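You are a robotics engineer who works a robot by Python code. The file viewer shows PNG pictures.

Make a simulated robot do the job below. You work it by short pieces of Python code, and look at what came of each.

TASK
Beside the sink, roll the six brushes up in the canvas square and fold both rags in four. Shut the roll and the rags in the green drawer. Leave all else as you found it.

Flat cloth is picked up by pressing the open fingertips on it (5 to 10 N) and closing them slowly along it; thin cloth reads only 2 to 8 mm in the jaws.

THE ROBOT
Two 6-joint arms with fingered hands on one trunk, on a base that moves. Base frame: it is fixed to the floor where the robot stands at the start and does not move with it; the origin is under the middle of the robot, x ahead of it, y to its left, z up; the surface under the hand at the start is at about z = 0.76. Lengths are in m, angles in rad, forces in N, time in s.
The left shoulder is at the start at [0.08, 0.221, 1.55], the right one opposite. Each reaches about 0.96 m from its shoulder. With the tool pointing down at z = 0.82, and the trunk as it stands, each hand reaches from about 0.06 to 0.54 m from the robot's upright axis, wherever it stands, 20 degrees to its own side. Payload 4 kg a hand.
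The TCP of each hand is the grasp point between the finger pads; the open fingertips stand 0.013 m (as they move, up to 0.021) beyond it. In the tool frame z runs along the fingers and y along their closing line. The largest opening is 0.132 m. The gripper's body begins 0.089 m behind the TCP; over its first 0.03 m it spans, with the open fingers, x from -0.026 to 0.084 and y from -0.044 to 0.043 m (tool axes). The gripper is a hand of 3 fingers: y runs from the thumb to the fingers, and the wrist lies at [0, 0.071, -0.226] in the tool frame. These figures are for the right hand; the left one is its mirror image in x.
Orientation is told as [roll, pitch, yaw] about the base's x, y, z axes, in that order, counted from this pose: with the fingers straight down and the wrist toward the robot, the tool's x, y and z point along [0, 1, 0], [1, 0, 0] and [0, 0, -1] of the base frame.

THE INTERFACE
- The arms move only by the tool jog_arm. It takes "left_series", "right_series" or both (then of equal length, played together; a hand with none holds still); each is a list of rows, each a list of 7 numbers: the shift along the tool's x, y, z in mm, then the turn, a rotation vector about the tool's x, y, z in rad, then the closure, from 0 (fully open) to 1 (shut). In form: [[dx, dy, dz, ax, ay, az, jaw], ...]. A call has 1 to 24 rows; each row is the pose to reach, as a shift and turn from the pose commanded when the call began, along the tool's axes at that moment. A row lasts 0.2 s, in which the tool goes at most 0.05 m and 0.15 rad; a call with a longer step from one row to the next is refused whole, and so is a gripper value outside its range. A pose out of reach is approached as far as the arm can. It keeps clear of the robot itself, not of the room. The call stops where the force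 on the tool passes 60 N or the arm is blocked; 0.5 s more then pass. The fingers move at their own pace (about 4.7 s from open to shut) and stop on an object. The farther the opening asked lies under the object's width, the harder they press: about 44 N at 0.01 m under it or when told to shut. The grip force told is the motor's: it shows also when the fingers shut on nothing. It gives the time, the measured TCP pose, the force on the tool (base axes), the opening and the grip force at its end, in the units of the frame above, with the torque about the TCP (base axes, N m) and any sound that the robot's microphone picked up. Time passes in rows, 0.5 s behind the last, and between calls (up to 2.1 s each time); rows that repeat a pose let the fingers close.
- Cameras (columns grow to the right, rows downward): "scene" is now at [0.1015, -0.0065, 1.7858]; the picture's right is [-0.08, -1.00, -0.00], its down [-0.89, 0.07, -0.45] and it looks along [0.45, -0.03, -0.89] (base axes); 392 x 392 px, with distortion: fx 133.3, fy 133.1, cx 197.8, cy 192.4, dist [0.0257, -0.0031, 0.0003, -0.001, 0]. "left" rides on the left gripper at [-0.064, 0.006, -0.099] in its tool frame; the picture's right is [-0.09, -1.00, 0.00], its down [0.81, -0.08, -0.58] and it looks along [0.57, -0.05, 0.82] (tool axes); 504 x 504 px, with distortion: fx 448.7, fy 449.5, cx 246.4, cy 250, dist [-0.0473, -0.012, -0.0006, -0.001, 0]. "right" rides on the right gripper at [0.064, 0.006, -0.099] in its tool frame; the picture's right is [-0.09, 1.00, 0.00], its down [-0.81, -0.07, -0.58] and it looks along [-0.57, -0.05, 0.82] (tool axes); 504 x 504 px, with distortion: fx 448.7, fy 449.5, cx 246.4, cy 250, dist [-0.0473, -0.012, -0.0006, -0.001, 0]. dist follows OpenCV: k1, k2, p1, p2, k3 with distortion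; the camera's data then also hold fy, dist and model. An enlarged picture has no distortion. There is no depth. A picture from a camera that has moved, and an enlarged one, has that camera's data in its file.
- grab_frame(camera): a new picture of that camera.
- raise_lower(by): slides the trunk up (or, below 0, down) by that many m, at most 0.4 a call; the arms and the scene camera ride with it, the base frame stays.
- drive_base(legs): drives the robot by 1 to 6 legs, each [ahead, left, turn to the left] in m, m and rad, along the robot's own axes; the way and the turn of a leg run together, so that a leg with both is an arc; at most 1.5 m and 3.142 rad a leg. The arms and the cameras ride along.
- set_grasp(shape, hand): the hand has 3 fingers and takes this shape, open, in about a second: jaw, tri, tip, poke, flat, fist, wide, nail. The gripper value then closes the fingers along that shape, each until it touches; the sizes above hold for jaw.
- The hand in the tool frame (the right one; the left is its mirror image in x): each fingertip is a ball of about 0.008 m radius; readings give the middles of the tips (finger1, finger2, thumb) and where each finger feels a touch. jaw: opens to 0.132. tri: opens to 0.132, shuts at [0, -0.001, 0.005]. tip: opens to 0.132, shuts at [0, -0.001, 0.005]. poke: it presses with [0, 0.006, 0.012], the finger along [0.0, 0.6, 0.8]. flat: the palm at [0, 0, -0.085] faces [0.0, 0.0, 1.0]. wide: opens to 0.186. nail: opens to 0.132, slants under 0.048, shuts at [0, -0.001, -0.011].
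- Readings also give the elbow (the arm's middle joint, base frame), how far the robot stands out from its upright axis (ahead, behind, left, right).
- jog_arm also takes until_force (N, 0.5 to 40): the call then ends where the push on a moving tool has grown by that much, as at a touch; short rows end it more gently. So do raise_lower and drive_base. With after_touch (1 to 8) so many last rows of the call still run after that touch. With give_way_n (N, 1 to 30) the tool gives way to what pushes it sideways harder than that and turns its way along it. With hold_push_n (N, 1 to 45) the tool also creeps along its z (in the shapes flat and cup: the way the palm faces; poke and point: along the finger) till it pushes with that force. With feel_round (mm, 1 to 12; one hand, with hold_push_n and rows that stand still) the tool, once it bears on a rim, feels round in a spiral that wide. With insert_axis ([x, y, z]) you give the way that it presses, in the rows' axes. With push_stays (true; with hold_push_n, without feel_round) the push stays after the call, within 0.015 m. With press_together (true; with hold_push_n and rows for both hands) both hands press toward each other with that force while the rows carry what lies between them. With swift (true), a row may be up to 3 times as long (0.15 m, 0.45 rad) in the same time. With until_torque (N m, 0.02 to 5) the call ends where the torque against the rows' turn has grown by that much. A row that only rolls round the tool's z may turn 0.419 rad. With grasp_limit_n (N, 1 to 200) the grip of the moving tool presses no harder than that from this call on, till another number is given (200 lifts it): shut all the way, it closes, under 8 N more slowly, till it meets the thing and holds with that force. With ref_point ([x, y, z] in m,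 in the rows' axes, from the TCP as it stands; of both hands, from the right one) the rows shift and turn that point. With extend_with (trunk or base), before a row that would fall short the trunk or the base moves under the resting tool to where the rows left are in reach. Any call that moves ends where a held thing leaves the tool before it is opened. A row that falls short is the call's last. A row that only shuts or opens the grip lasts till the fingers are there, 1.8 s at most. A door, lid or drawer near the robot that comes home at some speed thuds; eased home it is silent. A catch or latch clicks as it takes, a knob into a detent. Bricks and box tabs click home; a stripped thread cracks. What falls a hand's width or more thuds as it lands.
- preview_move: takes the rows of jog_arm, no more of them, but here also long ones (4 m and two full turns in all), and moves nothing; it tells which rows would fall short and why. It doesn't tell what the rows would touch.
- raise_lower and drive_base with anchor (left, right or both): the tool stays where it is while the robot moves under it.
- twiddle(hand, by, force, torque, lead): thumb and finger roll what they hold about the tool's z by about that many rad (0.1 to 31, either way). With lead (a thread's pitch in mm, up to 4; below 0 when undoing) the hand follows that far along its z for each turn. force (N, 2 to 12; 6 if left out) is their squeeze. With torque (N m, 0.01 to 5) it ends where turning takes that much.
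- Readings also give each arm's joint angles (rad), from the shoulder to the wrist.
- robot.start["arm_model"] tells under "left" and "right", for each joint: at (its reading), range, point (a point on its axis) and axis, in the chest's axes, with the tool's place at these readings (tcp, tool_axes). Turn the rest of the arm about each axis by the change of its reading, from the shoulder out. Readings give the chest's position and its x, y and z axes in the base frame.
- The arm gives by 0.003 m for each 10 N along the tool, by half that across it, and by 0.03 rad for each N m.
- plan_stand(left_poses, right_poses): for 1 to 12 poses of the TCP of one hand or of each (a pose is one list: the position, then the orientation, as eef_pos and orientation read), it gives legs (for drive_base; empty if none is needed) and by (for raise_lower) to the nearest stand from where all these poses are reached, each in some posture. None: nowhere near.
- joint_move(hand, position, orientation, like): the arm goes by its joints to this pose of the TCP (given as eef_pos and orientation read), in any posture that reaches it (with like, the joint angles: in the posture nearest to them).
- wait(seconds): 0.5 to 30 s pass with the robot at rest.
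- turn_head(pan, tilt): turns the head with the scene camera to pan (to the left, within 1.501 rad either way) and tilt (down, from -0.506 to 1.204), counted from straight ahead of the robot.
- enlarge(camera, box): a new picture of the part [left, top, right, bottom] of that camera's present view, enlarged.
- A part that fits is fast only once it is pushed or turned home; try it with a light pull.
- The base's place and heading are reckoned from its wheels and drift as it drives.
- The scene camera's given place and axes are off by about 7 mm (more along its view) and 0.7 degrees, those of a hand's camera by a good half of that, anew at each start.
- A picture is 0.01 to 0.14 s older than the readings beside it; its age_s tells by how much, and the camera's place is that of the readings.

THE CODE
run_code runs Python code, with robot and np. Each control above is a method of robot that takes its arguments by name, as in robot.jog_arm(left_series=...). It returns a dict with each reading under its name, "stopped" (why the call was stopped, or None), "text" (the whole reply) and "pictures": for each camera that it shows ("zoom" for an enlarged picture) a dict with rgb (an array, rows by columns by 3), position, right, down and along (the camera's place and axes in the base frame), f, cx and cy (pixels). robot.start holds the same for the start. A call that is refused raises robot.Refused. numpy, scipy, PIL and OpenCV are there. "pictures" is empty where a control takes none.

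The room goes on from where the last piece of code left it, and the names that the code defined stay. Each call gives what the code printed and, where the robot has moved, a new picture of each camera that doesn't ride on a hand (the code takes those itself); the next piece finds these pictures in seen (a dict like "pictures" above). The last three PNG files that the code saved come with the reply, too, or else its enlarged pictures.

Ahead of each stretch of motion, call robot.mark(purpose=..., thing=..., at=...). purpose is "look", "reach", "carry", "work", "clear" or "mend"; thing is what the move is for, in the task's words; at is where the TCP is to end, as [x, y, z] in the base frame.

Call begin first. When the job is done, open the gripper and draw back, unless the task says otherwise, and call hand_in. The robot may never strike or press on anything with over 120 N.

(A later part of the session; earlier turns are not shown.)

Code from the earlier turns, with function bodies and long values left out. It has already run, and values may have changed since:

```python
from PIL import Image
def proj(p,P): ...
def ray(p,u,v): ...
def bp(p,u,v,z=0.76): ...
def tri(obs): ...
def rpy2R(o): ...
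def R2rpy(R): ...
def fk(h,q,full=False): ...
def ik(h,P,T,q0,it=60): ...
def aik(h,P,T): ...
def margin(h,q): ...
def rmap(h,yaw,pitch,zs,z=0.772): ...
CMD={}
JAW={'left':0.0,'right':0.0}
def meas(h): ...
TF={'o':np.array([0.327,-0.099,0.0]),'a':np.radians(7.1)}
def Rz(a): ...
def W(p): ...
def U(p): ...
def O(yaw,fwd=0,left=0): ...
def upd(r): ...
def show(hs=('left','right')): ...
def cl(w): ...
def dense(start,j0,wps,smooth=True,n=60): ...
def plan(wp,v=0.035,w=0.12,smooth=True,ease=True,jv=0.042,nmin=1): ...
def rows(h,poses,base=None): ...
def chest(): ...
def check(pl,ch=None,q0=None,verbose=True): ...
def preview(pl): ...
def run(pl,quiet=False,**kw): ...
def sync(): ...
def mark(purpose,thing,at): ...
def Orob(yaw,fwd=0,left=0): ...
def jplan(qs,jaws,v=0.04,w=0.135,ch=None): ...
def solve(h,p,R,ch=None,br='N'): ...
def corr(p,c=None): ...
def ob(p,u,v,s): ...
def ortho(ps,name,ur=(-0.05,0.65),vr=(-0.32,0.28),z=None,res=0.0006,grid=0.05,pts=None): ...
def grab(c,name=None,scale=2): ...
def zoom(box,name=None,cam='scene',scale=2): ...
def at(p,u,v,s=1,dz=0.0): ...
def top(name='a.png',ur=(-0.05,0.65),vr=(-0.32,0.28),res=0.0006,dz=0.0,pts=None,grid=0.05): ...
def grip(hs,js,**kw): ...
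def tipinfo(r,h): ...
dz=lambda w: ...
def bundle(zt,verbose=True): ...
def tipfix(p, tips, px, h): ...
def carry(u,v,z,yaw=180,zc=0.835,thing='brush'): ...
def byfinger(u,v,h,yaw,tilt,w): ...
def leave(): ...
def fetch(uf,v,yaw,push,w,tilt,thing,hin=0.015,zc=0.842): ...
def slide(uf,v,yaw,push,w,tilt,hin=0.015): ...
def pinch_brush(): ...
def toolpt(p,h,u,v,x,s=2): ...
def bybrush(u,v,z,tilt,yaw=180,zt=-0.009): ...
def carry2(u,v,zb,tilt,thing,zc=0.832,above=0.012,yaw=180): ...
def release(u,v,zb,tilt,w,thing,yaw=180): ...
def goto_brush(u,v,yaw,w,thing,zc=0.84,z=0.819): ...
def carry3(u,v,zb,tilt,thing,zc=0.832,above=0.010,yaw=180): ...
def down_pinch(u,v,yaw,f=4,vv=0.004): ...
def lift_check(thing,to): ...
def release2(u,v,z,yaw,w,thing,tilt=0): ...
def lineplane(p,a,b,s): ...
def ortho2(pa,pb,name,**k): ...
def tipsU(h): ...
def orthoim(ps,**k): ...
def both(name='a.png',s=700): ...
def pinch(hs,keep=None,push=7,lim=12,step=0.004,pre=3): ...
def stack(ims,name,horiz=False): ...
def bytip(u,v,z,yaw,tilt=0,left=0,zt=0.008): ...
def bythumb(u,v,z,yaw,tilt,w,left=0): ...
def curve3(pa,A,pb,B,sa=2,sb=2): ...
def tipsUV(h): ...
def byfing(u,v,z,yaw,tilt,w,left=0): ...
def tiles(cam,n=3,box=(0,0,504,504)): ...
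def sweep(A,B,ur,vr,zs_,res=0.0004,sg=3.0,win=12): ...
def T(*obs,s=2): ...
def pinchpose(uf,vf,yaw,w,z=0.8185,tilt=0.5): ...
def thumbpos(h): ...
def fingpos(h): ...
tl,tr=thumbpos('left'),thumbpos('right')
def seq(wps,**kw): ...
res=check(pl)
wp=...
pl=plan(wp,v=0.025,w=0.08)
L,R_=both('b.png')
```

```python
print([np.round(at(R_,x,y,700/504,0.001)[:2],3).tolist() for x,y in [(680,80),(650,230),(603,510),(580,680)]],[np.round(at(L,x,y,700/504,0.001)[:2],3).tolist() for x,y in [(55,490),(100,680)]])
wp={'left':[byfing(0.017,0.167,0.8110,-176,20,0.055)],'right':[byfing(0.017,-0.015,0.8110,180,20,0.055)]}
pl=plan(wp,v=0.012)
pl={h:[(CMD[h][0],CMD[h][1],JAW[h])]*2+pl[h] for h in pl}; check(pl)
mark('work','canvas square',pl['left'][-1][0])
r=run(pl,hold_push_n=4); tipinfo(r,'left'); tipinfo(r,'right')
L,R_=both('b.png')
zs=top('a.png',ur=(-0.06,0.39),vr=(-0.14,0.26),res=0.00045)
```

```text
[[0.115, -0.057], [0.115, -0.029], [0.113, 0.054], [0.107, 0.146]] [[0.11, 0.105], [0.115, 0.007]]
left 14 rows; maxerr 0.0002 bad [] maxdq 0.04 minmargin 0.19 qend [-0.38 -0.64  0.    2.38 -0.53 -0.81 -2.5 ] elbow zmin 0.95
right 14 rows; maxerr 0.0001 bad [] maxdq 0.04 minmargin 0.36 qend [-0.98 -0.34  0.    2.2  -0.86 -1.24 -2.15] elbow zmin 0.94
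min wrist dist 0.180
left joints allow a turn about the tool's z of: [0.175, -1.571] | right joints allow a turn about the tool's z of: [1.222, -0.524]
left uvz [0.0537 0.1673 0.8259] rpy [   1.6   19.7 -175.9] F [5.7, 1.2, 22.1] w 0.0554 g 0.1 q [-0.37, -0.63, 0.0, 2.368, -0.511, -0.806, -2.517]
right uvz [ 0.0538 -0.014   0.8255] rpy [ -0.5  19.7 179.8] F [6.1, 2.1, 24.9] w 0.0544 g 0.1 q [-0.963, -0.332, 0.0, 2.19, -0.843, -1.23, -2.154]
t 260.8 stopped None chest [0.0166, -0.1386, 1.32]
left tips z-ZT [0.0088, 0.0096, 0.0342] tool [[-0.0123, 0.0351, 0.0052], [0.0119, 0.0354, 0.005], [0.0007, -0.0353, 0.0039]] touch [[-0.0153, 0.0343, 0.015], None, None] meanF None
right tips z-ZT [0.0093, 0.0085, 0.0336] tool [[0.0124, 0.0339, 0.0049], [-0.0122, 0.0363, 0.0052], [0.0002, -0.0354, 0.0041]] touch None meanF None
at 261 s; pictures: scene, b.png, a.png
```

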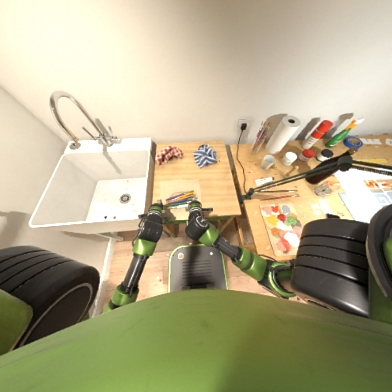

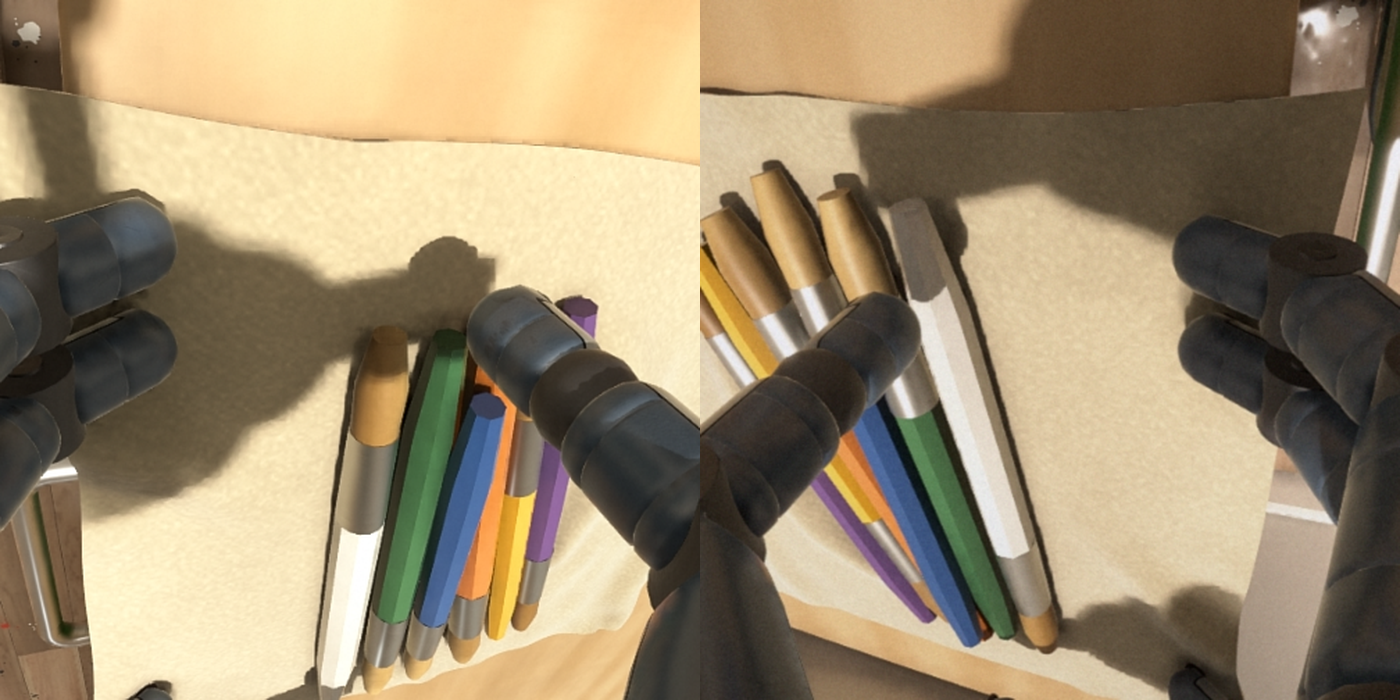

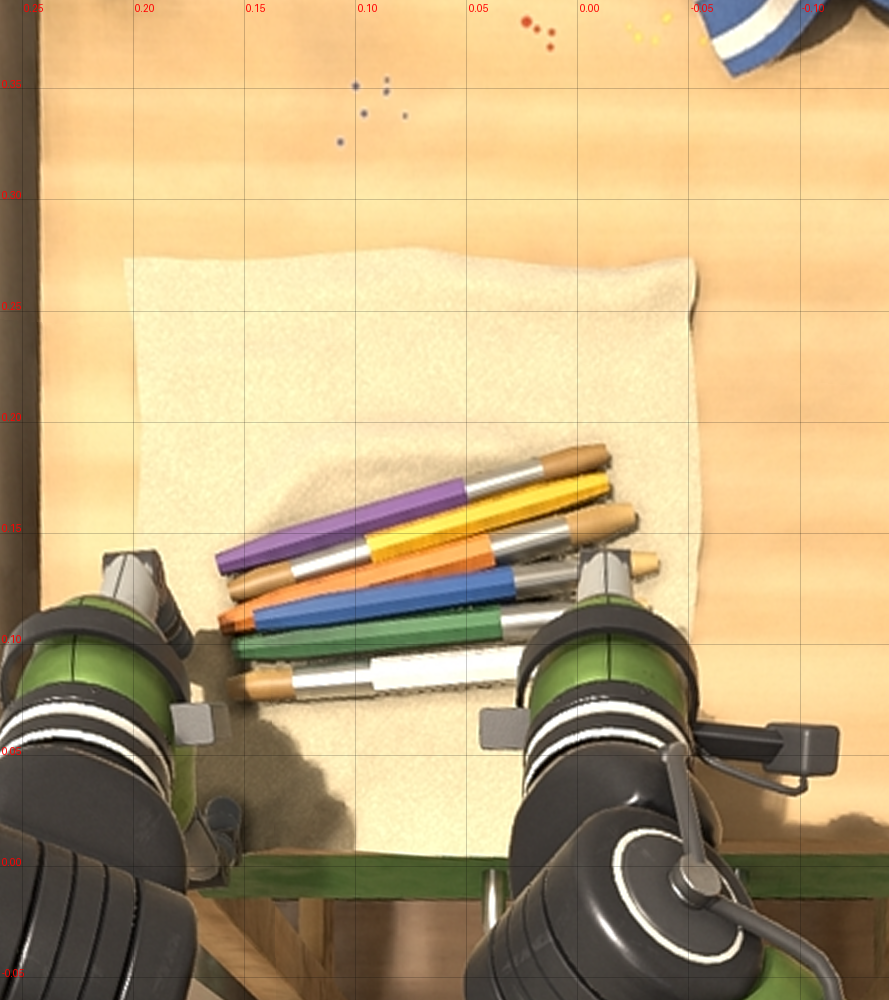

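```python
print(fingpos('left'),fingpos('right'))
wp={'left':[byfing(0.019,0.165,0.8075,-176,20,0.055),byfing(0.010,0.165,0.8085,-176,20,0.055)],'right':[byfing(0.019,-0.014,0.8075,180,20,0.055),byfing(0.010,-0.014,0.8085,180,20,0.055)]}
pl=plan(wp,v=0.004); check(pl)
r=run(pl)
wp={'right':[byfing(0.014,-0.012,0.824,180,17,0.068),byfing(0.040,0.015,0.838,181,6,0.10),byfing(0.052,0.028,0.832,182,0,0.115)]}
pl=plan(wp,v=0.02,w=0.07); check(pl)
mark('reach','brushes',pl['right'][-1][0])
r=run(pl)
L,R_=both('b.png')
zs=top('a.png',ur=(-0.06,0.39),vr=(-0.14,0.26),res=0.00045)
```

```text
[0.02403967 0.16484859 0.80377191] [ 0.02429379 -0.01390489  0.80264425]
left 6 rows; maxerr 0.0001 bad [] maxdq 0.02 minmargin 0.19 qend [-0.41 -0.66  0.    2.37 -0.56 -0.81 -2.46] elbow zmin 0.99
right 6 rows; maxerr 0.0001 bad [] maxdq 0.02 minmargin 0.37 qend [-1.   -0.35  0.    2.2  -0.87 -1.25 -2.13] elbow zmin 0.95
min wrist dist 0.176
!! off left 0.0064 0.007
left joints allow a turn about the tool's z of: [0.175, -1.571] | right joints allow a turn about the tool's z of: [1.047, -0.698]
left uvz [0.0374 0.1702 0.8212] rpy [   1.6   19.6 -175.7] F [-3.8, -0.7, 3.5] w 0.0554 g 0.2 q [-0.4, -0.681, 0.0, 2.377, -0.564, -0.787, -2.45]
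right uvz [ 0.0377 -0.0154  0.8221] rpy [-1.00e-01  1.97e+01  1.80e+02] F [-2.4, 0.9, 1.6] w 0.055 g 0.0 q [-1.018, -0.36, 0.0, 2.201, -0.878, -1.26, -2.108]
t 263.3 stopped None chest [0.0166, -0.1382, 1.3198]
right 12 rows; maxerr 0.0001 bad [] maxdq 0.05 minmargin 0.34 qend [-0.72  0.04  0.    1.98 -0.42 -1.46 -2.53] elbow zmin 0.94
!! off right 0.0063 0.004
right joints allow a turn about the tool's z of: [1.047, -0.349]
right uvz [0.1147 0.0284 0.8316] rpy [  -0.2    0.  -178. ] F [-0.3, 0.1, -0.1] w 0.1149 g 0.1 q [-0.731, 0.021, 0.0, 1.991, -0.422, -1.447, -2.52]
t 267.0 stopped None chest [0.017, -0.1379, 1.3198]
at 267 s; pictures: scene, b.png, a.png
```

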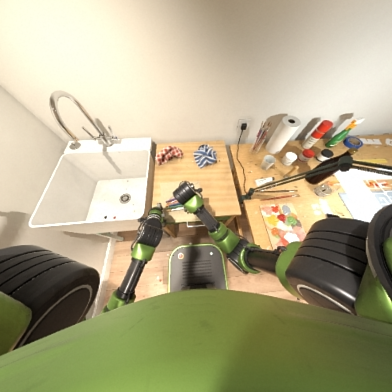

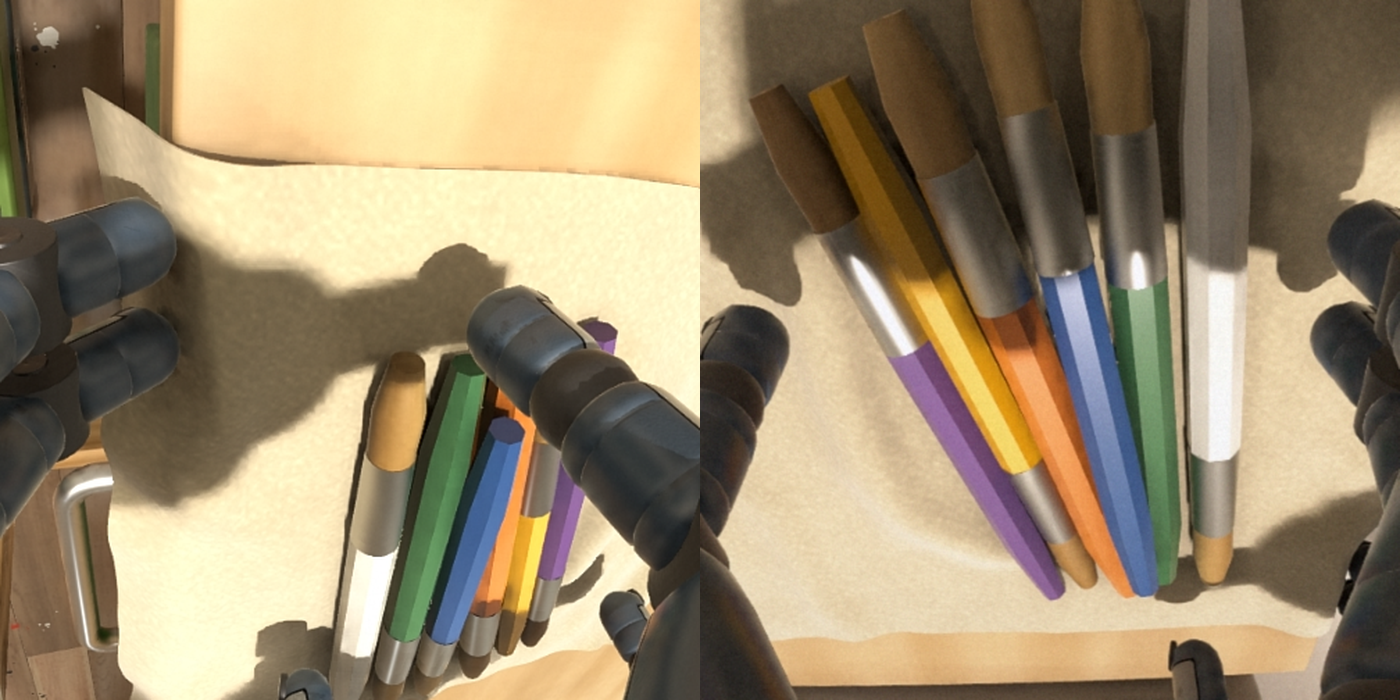

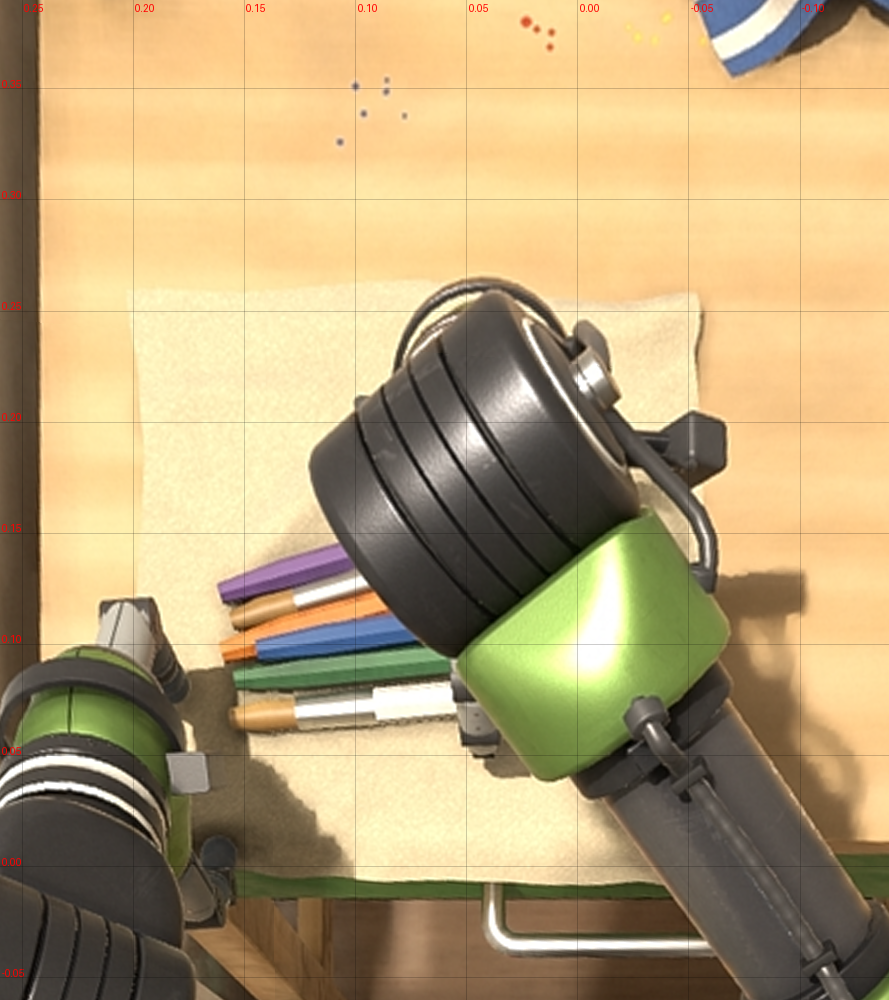

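```python
ortho([R_],'a.png',(0.0,0.22),(-0.06,0.20),0.808,0.0003,grid=0.02,pts=[t[:2] for t in tipsU('right')])
print([np.round(t,4) for t in tipsU('right')],[np.round(t,4) for t in tipsU('left')])
print(np.round(U(CMD['right'][0]),4),np.round(U(CMD['left'][0]),4))
```

```text
[array([0.0483, 0.0141, 0.8253]), array([0.0494, 0.0373, 0.8264]), array([0.1804, 0.0308, 0.8278])] [array([0.0039, 0.1806, 0.8042]), array([0.0059, 0.1565, 0.8044]), array([0.0716, 0.172 , 0.8286])]
[0.1147 0.0284 0.8316] [0.0379 0.1702 0.8199]
at 267 s; pictures: a.png
```

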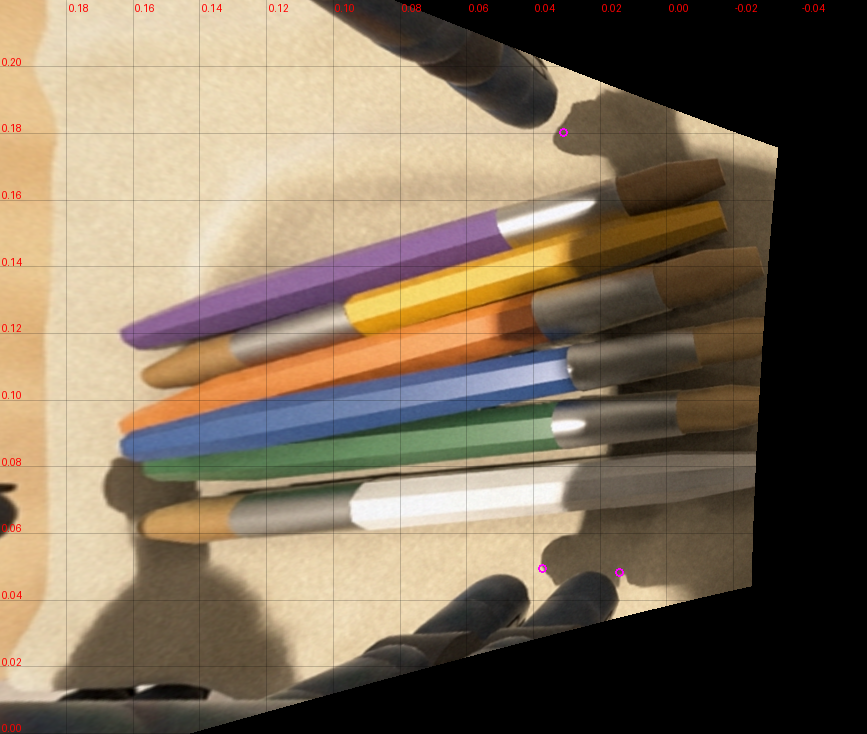

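```python
wp={'right':[byfing(0.049,0.026,0.8125,182,0,0.114),byfing(0.050,0.026,0.8120,182,0,0.100),byfing(0.050,0.026,0.8120,182,0,0.076)]}
pl=plan(wp,v=0.006,jv=0.026,ease=False); pl['right']+=[pl['right'][-1]]; check(pl)
mark('work','brushes',pl['right'][-1][0])
r=run(pl,grasp_limit_n=8); tipinfo(r,'right')
L,R_=both('b.png')
```

```text
right 15 rows; maxerr 0.0001 bad [] maxdq 0.02 minmargin 0.48 qend [-0.76 -0.02  0.    1.99 -0.44 -1.42 -2.48] elbow zmin 0.94
right joints allow a turn about the tool's z of: [1.047, -0.349]
right uvz [0.0959 0.0278 0.8184] rpy [  -0.2    0.2 -178. ] F [0.6, 0.3, 1.5] w 0.0774 g 0.1 q [-0.766, -0.03, 0.0, 2.004, -0.445, -1.426, -2.475]
t 270.6 stopped None chest [0.0168, -0.1379, 1.3198]
right tips z-ZT [0.0128, 0.0135, 0.0142] tool [[0.0123, 0.0468, 0.0054], [-0.0126, 0.0462, 0.0048], [-0.0005, -0.048, 0.0043]] touch [[0.012, 0.0399, 0.0074], None, [-0.0015, -0.0413, 0.0106]] meanF None
at 271 s; pictures: scene, b.png
```

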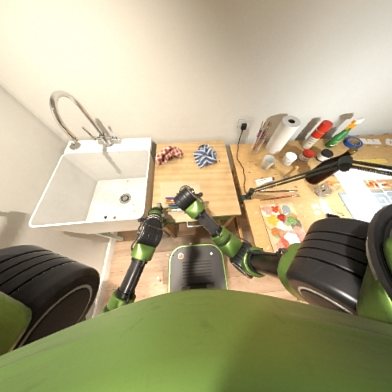

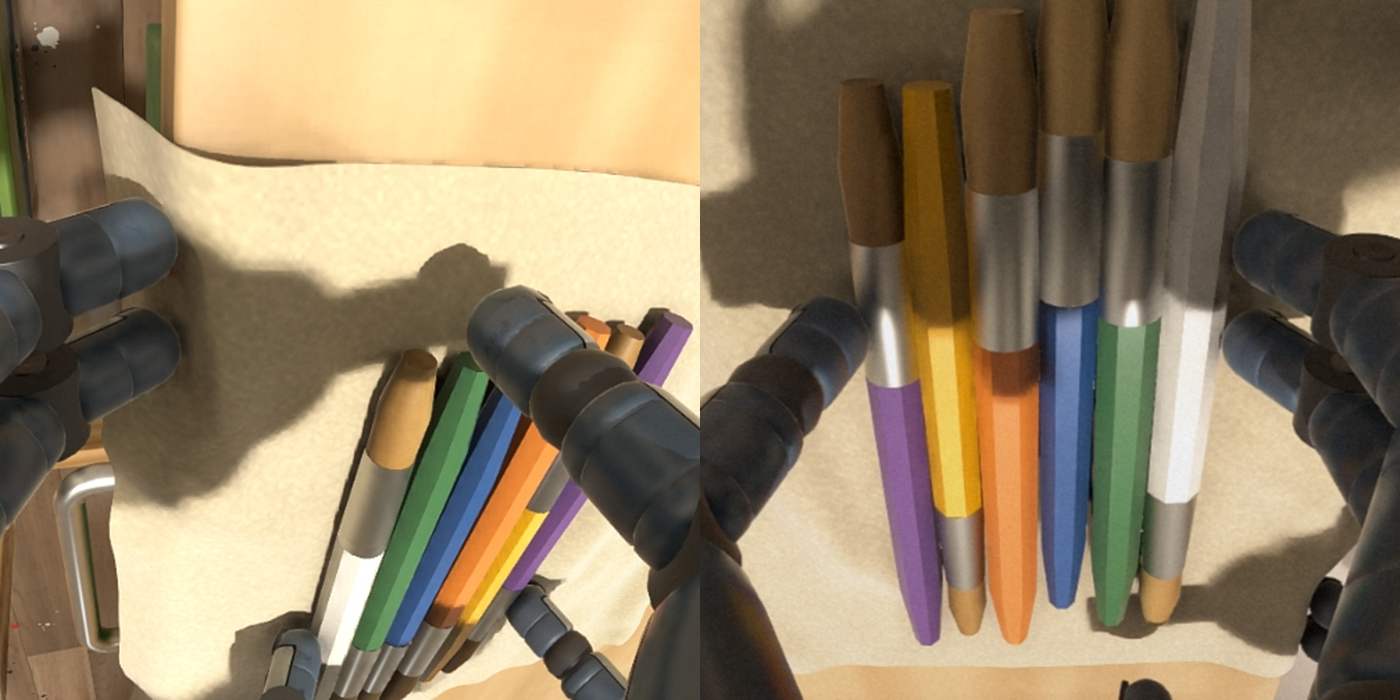

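```python
wp={'right':[byfing(0.046,0.026,0.816,182,0,0.086),byfing(0.040,0.020,0.838,181,6,0.084),byfing(-0.01,-0.005,0.828,180,24,0.065),byfing(-0.034,-0.012,0.795,180,38,0.055)],
    'left':[byfing(0.003,0.168,0.809,-176,20,0.055),byfing(-0.004,0.166,0.816,-176,23,0.055),byfing(-0.024,0.162,0.813,-176,30,0.055),byfing(-0.036,0.160,0.795,-176,38,0.055)]}
pl=plan(wp,v=0.022,w=0.09); check(pl); preview(pl)
mark('reach','canvas square',pl['right'][-1][0])
r=run(pl)
L,R_=both('b.png')
zs=top('a.png',ur=(-0.06,0.39),vr=(-0.14,0.26),res=0.00045)
```

```text
right 11 rows; maxerr 0.0000 bad [] maxdq 0.14 minmargin 0.32 qend [-1.42 -0.46  0.    2.11 -1.35 -1.43 -1.68] elbow zmin 0.94
left 11 rows; maxerr 0.0001 bad [] maxdq 0.15 minmargin 0.16 qend [-1.14 -0.87  0.    2.27 -1.41 -1.17 -1.44] elbow zmin 1.00
min wrist dist 0.170
every row is in reach
left fingertips at the last pose, as now bent (base frame): [[0.271, 0.067, 0.795], [0.274, 0.043, 0.796], [0.327, 0.067, 0.84]]
right fingertips at the last pose, as now bent (base frame): [[0.288, -0.128, 0.787], [0.285, -0.104, 0.789], [0.36, -0.107, 0.847]]
left joints allow a turn about the tool's z of: [0.524, -5.411] | right joints allow a turn about the tool's z of: [0.873, -1.047]
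right uvz [-0.0087 -0.0117  0.8209] rpy [  0.   37.9 179.9] F [-1.2, 2.1, 1.0] w 0.0554 g 0.0 q [-1.435, -0.459, 0.0, 2.107, -1.347, -1.45, -1.677]
left uvz [-0.0098  0.1622  0.8209] rpy [   3.3   37.9 -175.1] F [0.4, 0.9, 0.9] w 0.0544 g 0.0 q [-1.161, -0.874, 0.0, 2.276, -1.412, -1.182, -1.426]
t 273.4 stopped None chest [0.0175, -0.1377, 1.3198]
at 273 s; pictures: scene, b.png, a.png
```

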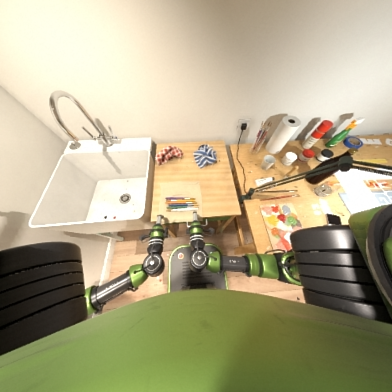

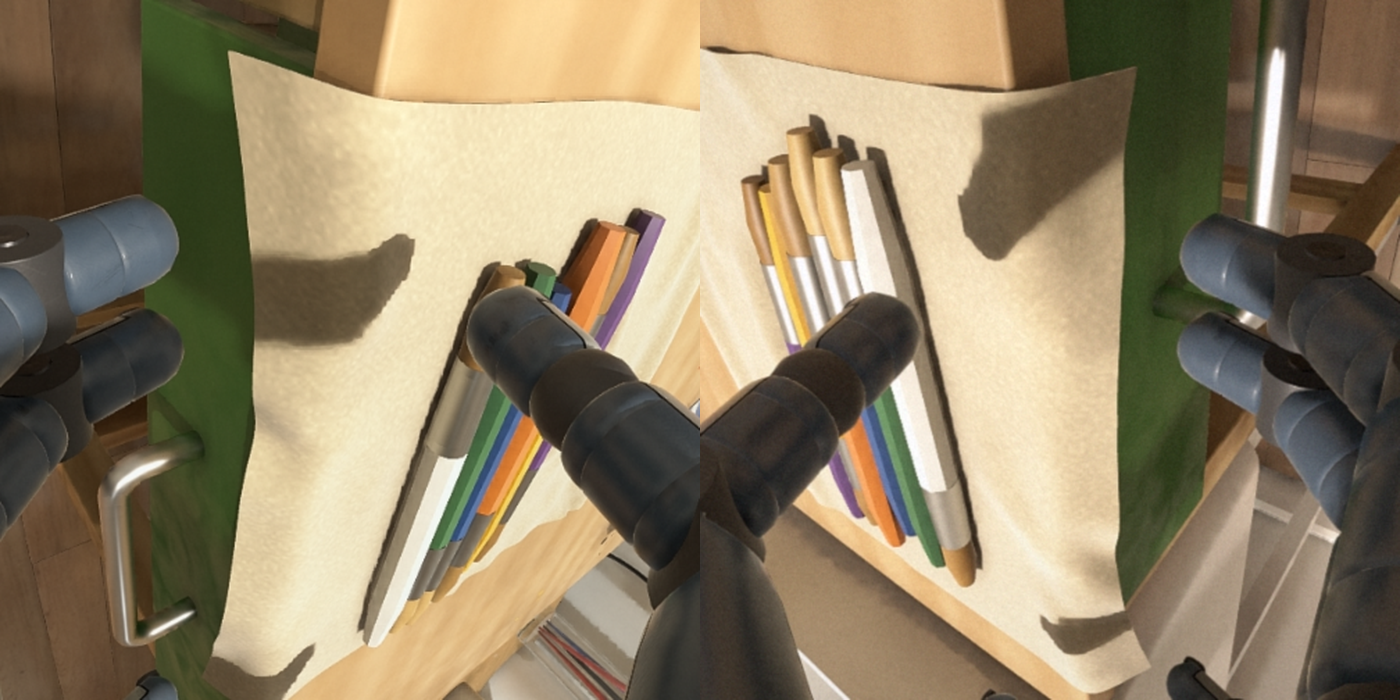

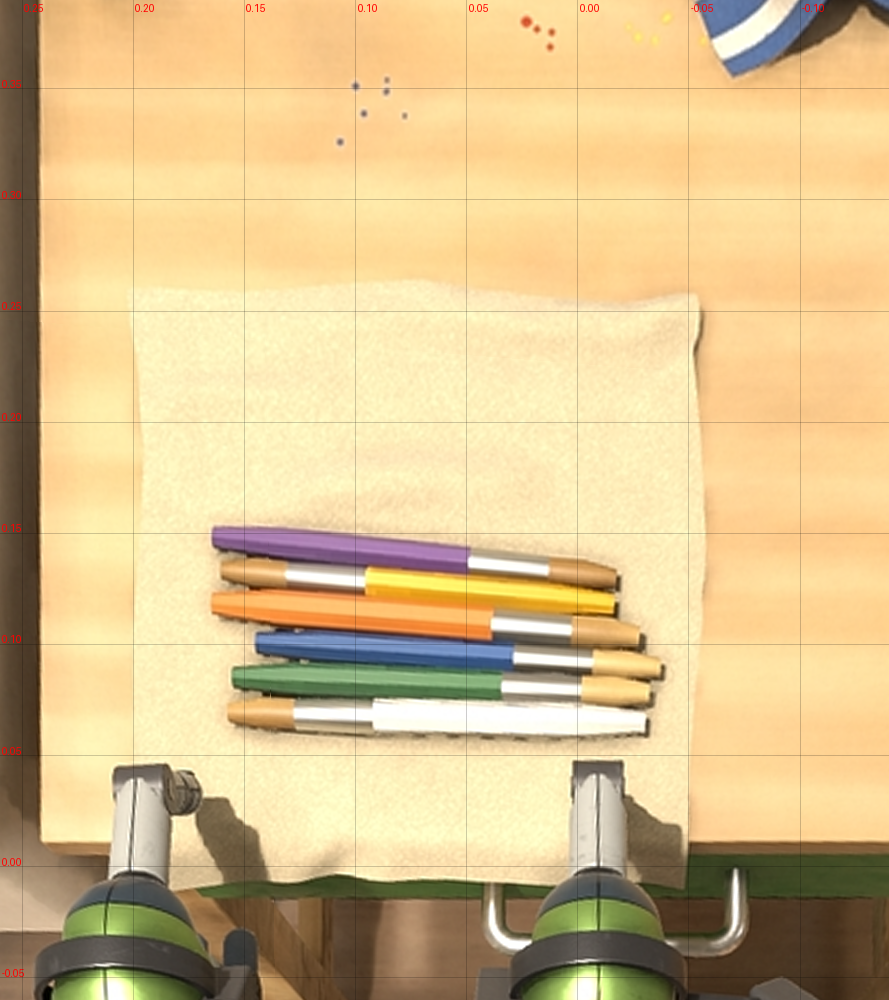

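```python
s7=700/504
print('near-left corner',T((L,230,52),(R_,450,668),s=s7))
print('edge'); curve3(L,[(243,150),(250,250),(253,350),(252,420),(238,490),(225,600),(212,660)],R_,[(437,68),(425,160),(421,300),(418,420),(417,520),(420,590),(432,625),(450,668)],s7,s7)
zl2=zoom([50,290,230,480],'a.png','left',2)
sc=grab('scene'); c=proj(corr(sc),W([0.0,-0.02,0.75])); zs2=zoom([c[0]-32,c[1]-32,c[0]+32,c[1]+32],'b.png','scene',2)
Image.fromarray(R_['rgb']).resize((1008,1008),Image.LANCZOS).save('c.png')
LD,RD=L,R_
```

```text
near-left corner (array([-0.0084,  0.1991,  0.7763]), [[-2.0, -0.3], [-0.9, -0.1]])
edge
(243, 150) [([0.1728, 0.0706, 0.4997], [427.0, 147.0], np.float64(0.0)), ([-0.0032, 0.1791, 0.7769], [438.0, 639.0], np.float64(0.0))]
(250, 250) [([0.0578, 0.1026, 0.6927], [420.0, 357.0], np.float64(0.0)), ([0.0573, 0.1031, 0.6935], [420.0, 359.0], np.float64(0.0)), ([-0.0017, 0.1565, 0.7811], [429.0, 616.0], np.float64(0.0))]
(253, 350) [([0.0088, 0.1179, 0.7719], [417.0, 530.0], np.float64(0.2)), ([0.0086, 0.1182, 0.7722], [417.0, 531.0], np.float64(0.2)), ([0.0084, 0.1185, 0.7725], [418.0, 532.0], np.float64(0.2))]
(252, 420) []
(238, 490) [([-0.0038, 0.0831, 0.7899], [417.0, 516.0], np.float64(0.0)), ([-0.004, 0.0835, 0.7902], [417.0, 518.0], np.float64(0.0)), ([-0.0055, 0.0863, 0.7923], [417.0, 530.0], np.float64(0.2))]
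(225, 600) [([-0.0124, 0.0492, 0.8013], [417.0, 478.0], np.float64(0.0)), ([-0.0126, 0.0496, 0.8015], [417.0, 480.0], np.float64(0.0)), ([-0.0182, 0.0656, 0.8101], [418.0, 546.0], np.float64(1.8))]
(212, 660) [([-0.0106, 0.0002, 0.7945], [421.0, 317.0], np.float64(0.0)), ([-0.0107, 0.0006, 0.7947], [421.0, 319.0], np.float64(0.0)), ([-0.0109, 0.0011, 0.7949], [420.0, 321.0], np.float64(0.0))]
at 273 s; pictures: a.png, b.png, c.png
```

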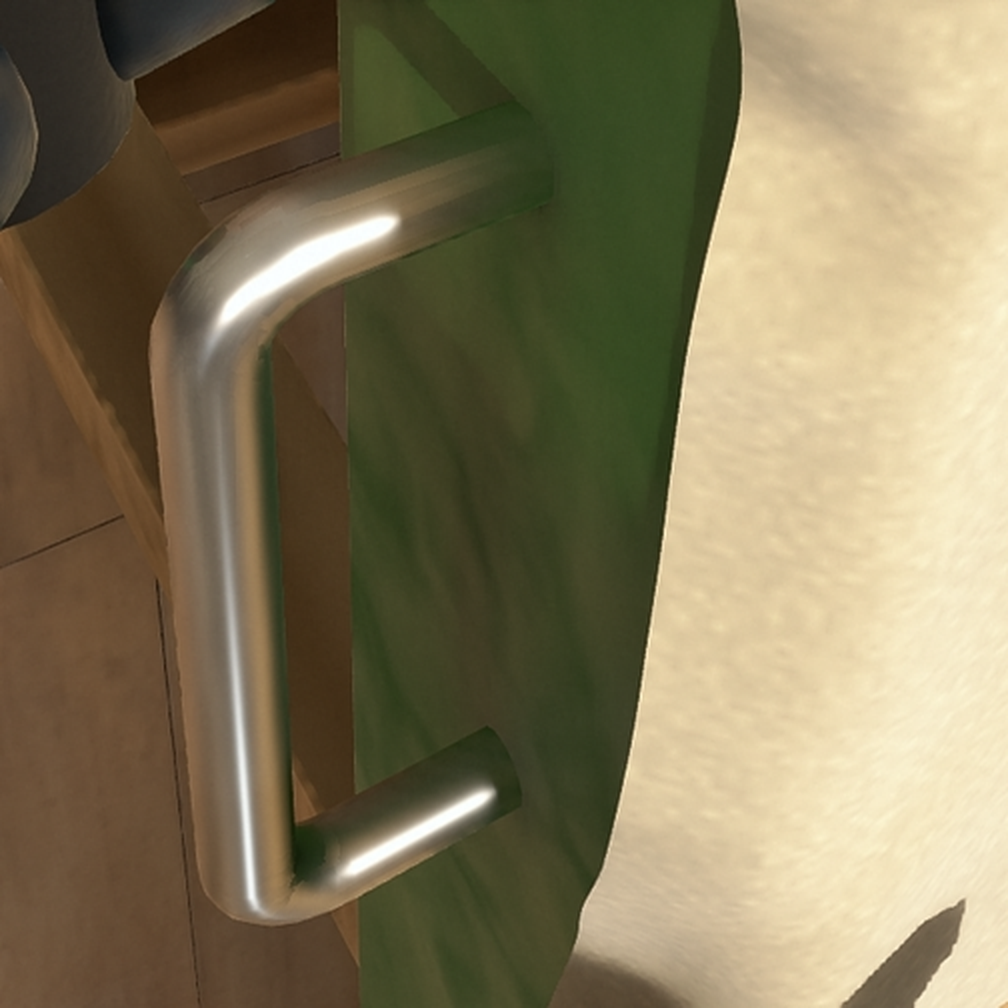

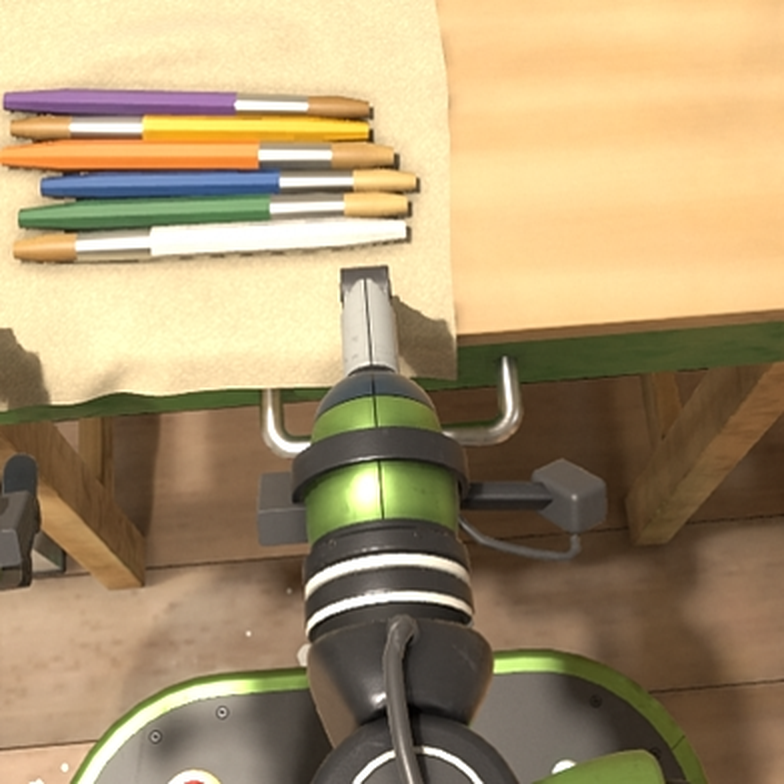

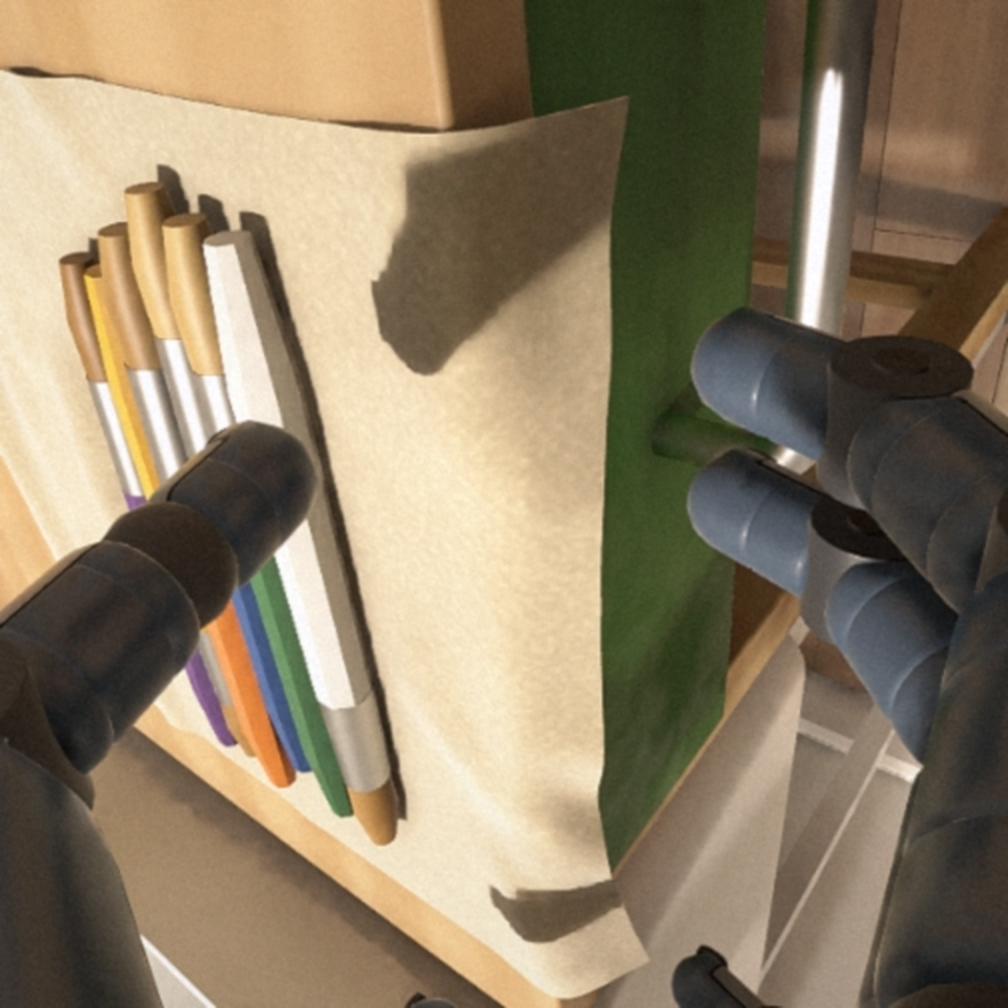

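```python
print('right post at face',T((zl2,508,768),(zs2,506,358)))
print('right bend',T((zl2,245,900),(zs2,513,432)))
print('left bend',T((zl2,195,290),(zs2,272,450)))
print('left post at face',T((zl2,535,157),(R_,665,432)))
# canvas right corner & edge : scene + right cam
print('right corner',T((R_,629,97),(zs2,457,377)))
print('edge R-S'); curve3(R_,[(612,220),(608,350),(603,500),(602,650),(600,790)],zs2,[(457,377),(410,378),(330,388),(250,389),(130,392),(60,403),(0,410)])
def onplane_u(p,x,y,u0,s=2):
    q=corr(p); d=ray(q,(x+.5)/s-.5,(y+.5)/s-.5); o=U(q['position']); dd=Rz(TF['a']).T@d; t=(u0-o[0])/dd[0]; return np.round(o+t*dd,4)
for u0 in (0.012,0.02): print(u0,'bench edge top/bottom',onplane_u(R_,440,60,u0),onplane_u(R_,528,60,u0),'front bottom',onplane_u(R_,762,100,u0),onplane_u(R_,735,560,u0),onplane_u(R_,724,712,u0),onplane_u(zl2,345,300,u0),onplane_u(zl2,357,900,u0))
print(onplane_u(L,388,20,0.012,s7),onplane_u(L,322,20,0.012,s7),onplane_u(L,145,20,0.02,s7),onplane_u(L,200,5,0.02,s7),onplane_u(L,315,48,0.02,s7))
```

```text
right post at face (array([ 0.0178, -0.0781,  0.7304]), [[-2.2, 0.9], [-0.2, -0.6]])
right bend (array([-0.0192, -0.0777,  0.7294]), [[-3.6, 1.4], [-0.2, -0.9]])
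left bend (array([-0.0208,  0.0422,  0.7333]), [[2.4, -0.6], [0.0, 0.4]])
left post at face (array([0.0166, 0.0385, 0.7285]), [[-7.3, 0.0], [-3.1, 0.1]])
right corner (array([-0.    , -0.0504,  0.7675]), [[0.5, 0.6], [0.1, -0.2]])
edge R-S
(612, 220) [([-0.0015, -0.0332, 0.7762], [422.0, 378.0], np.float64(0.1))]
(608, 350) [([-0.0031, -0.0119, 0.7811], [378.0, 382.0], np.float64(0.1))]
(603, 500) [([-0.006, 0.0142, 0.7889], [323.0, 388.0], np.float64(0.1))]
(602, 650) [([-0.0024, 0.0572, 0.7858], [231.0, 389.0], np.float64(0.0))]
(600, 790) [([0.0, 0.1079, 0.7855], [123.0, 393.0], np.float64(0.1))]
0.012 bench edge top/bottom [ 0.012  -0.0616  0.7987] [ 0.012  -0.0578  0.7782] front bottom [ 0.012  -0.0329  0.6879] [0.012  0.1082 0.686 ] [0.012  0.1819 0.6855] [ 0.012  -0.0161  0.6932] [ 0.012  -0.1577  0.696 ]
0.02 bench edge top/bottom [ 0.02   -0.0598  0.7899] [ 0.02   -0.0557  0.7676] front bottom [ 0.02   -0.0287  0.6695] [0.02   0.1246 0.6675] [0.02   0.2046 0.667 ] [ 0.02   -0.0378  0.6752] [ 0.02   -0.1922  0.6783]
[0.012  0.2106 0.7984] [0.012  0.2066 0.7787] [0.02   0.1861 0.6726] [0.02   0.1975 0.7107] [0.02   0.1987 0.7673]
at 273 s; pictures: none, as the robot has not moved
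```

```python
def bothf(u,z,tilt,w,vl=0.160,vr=-0.012,yl=-177,yr=180): return byfing(u,vl,z,yl,tilt,w),byfing(u,vr,z,yr,tilt,w)
pts=[(-0.027,0.776,43,0.074),(-0.013,0.7655,45,0.080),(0.000,0.7655,45,0.080),(0.001,0.785,45,0.066),(0.002,0.800,44,0.050)]
wp={'left':[bothf(*q)[0] for q in pts],'right':[bothf(*q)[1] for q in pts]}
pl=plan(wp,v=0.009,w=0.05,jv=0.04); check(pl); preview(pl)
for p,R,j in pl['right']:
    w=0.132*(1-j)/2
    print(np.round(U(p+R@np.array([0,-w-0.0088,0.004])),4), np.round(U(p+R@np.array([0,w+0.008,0.005])),4),round(2*w,3))
```

```text
left 14 rows; maxerr 0.0002 bad [] maxdq 0.09 minmargin 0.29 qend [-0.91 -0.83  0.    2.22 -1.57 -0.94 -1.39] elbow zmin 1.03
right 14 rows; maxerr 0.0002 bad [] maxdq 0.04 minmargin 0.44 qend [-1.34 -0.45  0.    2.05 -1.45 -1.34 -1.63] elbow zmin 0.96
min wrist dist 0.170
every row is in reach
left fingertips at the last pose, as now bent (base frame): [[0.307, 0.072, 0.798], [0.31, 0.048, 0.8], [0.358, 0.069, 0.849]]
right fingertips at the last pose, as now bent (base frame): [[0.33, -0.122, 0.798], [0.327, -0.099, 0.798], [0.38, -0.104, 0.85]]
[ 0.023 -0.012  0.84 ] [-0.0344 -0.012   0.7928] 0.058
[ 0.0267 -0.012   0.8399] [-0.0335 -0.012   0.788 ] 0.063
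[ 0.0317 -0.012   0.8394] [-0.0311 -0.012   0.7828] 0.068
[ 0.0375 -0.012   0.8388] [-0.0278 -0.012   0.7772] 0.073
[ 0.0448 -0.012   0.8363] [-0.0218 -0.012   0.7708] 0.077
[ 0.0533 -0.012   0.8345] [-0.0143 -0.012   0.7659] 0.079
[ 0.0621 -0.012   0.8347] [-0.0056 -0.012   0.7655] 0.08
[ 0.067  -0.012   0.8345] [ 5.000e-04 -1.200e-02  7.667e-01] 0.078
[ 0.0638 -0.012   0.8381] [ 0.001  -0.012   0.7739] 0.073
[ 0.0601 -0.012   0.8431] [ 0.0009 -0.012   0.7825] 0.068
[ 0.0569 -0.012   0.8453] [ 0.0012 -0.012   0.7885] 0.063
[ 0.0539 -0.012   0.8466] [ 0.0015 -0.012   0.7937] 0.058
[ 0.0509 -0.012   0.8472] [ 0.0018 -0.012   0.7981] 0.053
[ 0.0494 -0.012   0.8471] [ 0.002 -0.012  0.8  ] 0.05
at 273 s; pictures: scene
```

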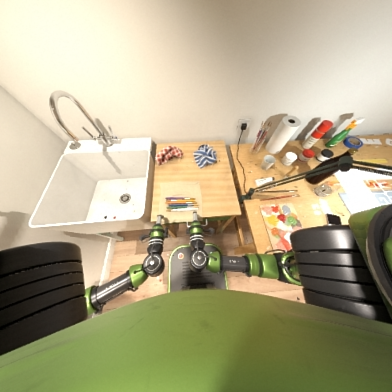

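```python
mark('reach','canvas square',pl['right'][-1][0])
r=run(pl)
L,R_=both('b.png')
```

```text
left joints allow a turn about the tool's z of: [0.524, -5.585] | right joints allow a turn about the tool's z of: [1.047, -1.047]
left uvz [0.0235 0.1616 0.827 ] rpy [   3.1   44.3 -175.6] F [0.0, 0.1, -0.4] w 0.0502 g 0.0 q [-0.929, -0.833, 0.0, 2.218, -1.58, -0.962, -1.375]
right uvz [ 0.0229 -0.0119  0.8264] rpy [  0.   43.8 180. ] F [-0.7, 2.5, 0.2] w 0.0509 g 0.1 q [-1.347, -0.447, 0.0, 2.056, -1.45, -1.349, -1.635]
t 277.6 stopped None chest [0.0176, -0.1377, 1.3198]
at 278 s; pictures: scene, b.png
```

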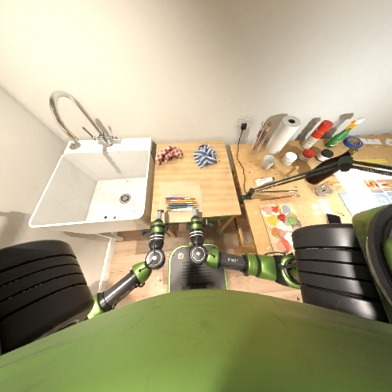

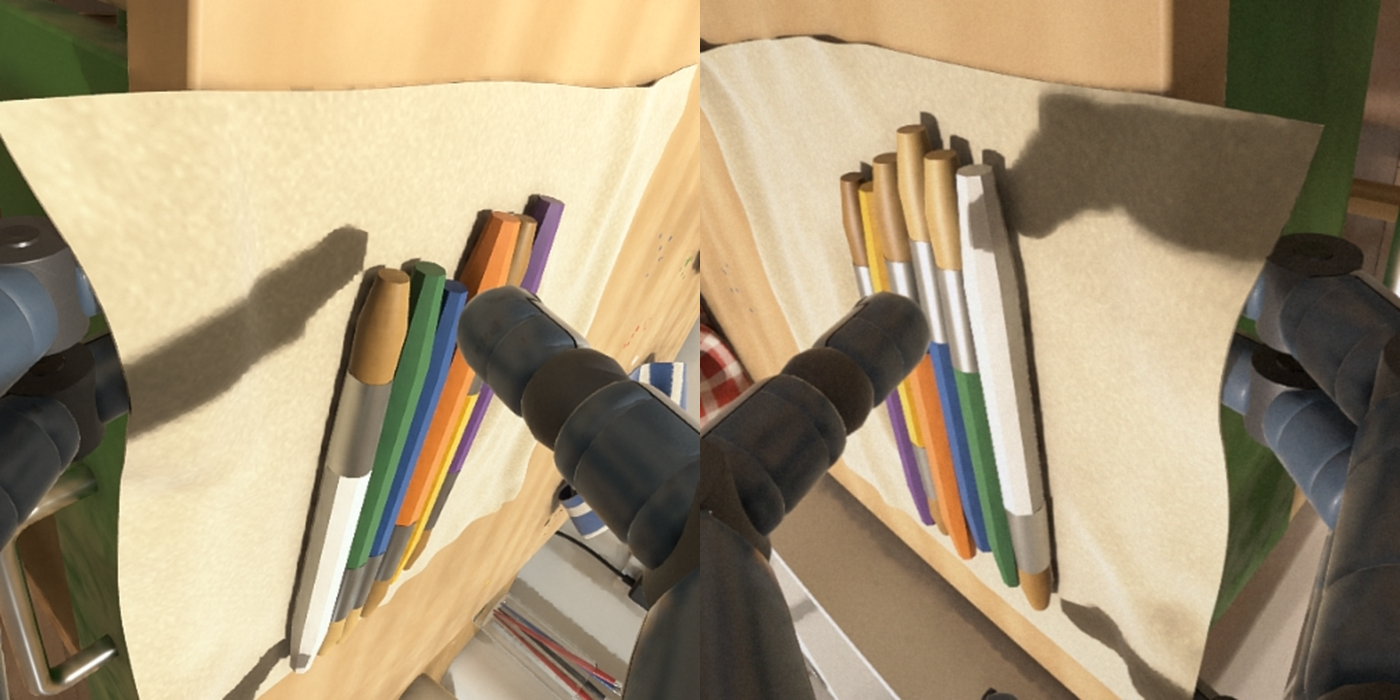

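```python
pts=[(0.002,0.805,38,0.028),(0.002,0.808,32,0.008),(0.002,0.808,32,0.0)]
wp={'left':[bothf(*q)[0] for q in pts],'right':[bothf(*q)[1] for q in pts]}
pl=plan(wp,v=0.009,w=0.05,jv=0.036,ease=False)
for h in pl: pl[h]+=[pl[h][-1]]*2
check(pl)
r=run(pl,grasp_limit_n=10); tipinfo(r,'left'); tipinfo(r,'right')
L,R_=both('b.png')
```

```text
left 13 rows; maxerr 0.0001 bad [] maxdq 0.05 minmargin 0.25 qend [-0.81 -0.82  0.    2.31 -1.22 -0.86 -1.71] elbow zmin 1.03
right 13 rows; maxerr 0.0002 bad [] maxdq 0.03 minmargin 0.42 qend [-1.28 -0.44  0.    2.14 -1.21 -1.34 -1.79] elbow zmin 0.97
min wrist dist 0.169
left joints allow a turn about the tool's z of: [0.349, -1.92] | right joints allow a turn about the tool's z of: [1.047, -0.873]
left uvz [0.0072 0.16   0.8172] rpy [   1.7   32.3 -176.5] F [0.1, 0.3, 0.6] w 0.0 g 9.7 q [-0.834, -0.827, 0.0, 2.311, -1.243, -0.885, -1.688]
right uvz [ 0.0065 -0.0117  0.8162] rpy [  0.  32. 180.] F [-0.8, 2.1, 0.4] w 0.0 g 9.3 q [-1.297, -0.442, 0.0, 2.138, -1.215, -1.349, -1.782]
t 280.7 stopped None chest [0.0176, -0.1377, 1.3198]
left tips z-ZT [0.0088, 0.0094, 0.0168] tool [[-0.0122, 0.0039, 0.0071], [0.0124, 0.0042, 0.0069], [0.0, -0.0069, 0.0048]] touch None meanF [0.09, 0.54, 0.36]
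right tips z-ZT [0.0077, 0.0082, 0.0151] tool [[0.0118, 0.0048, 0.007], [-0.0116, 0.0055, 0.006], [-0.0003, -0.0064, 0.0053]] touch None meanF [-0.99, 1.91, 0.54]
at 281 s; pictures: scene, b.png
```

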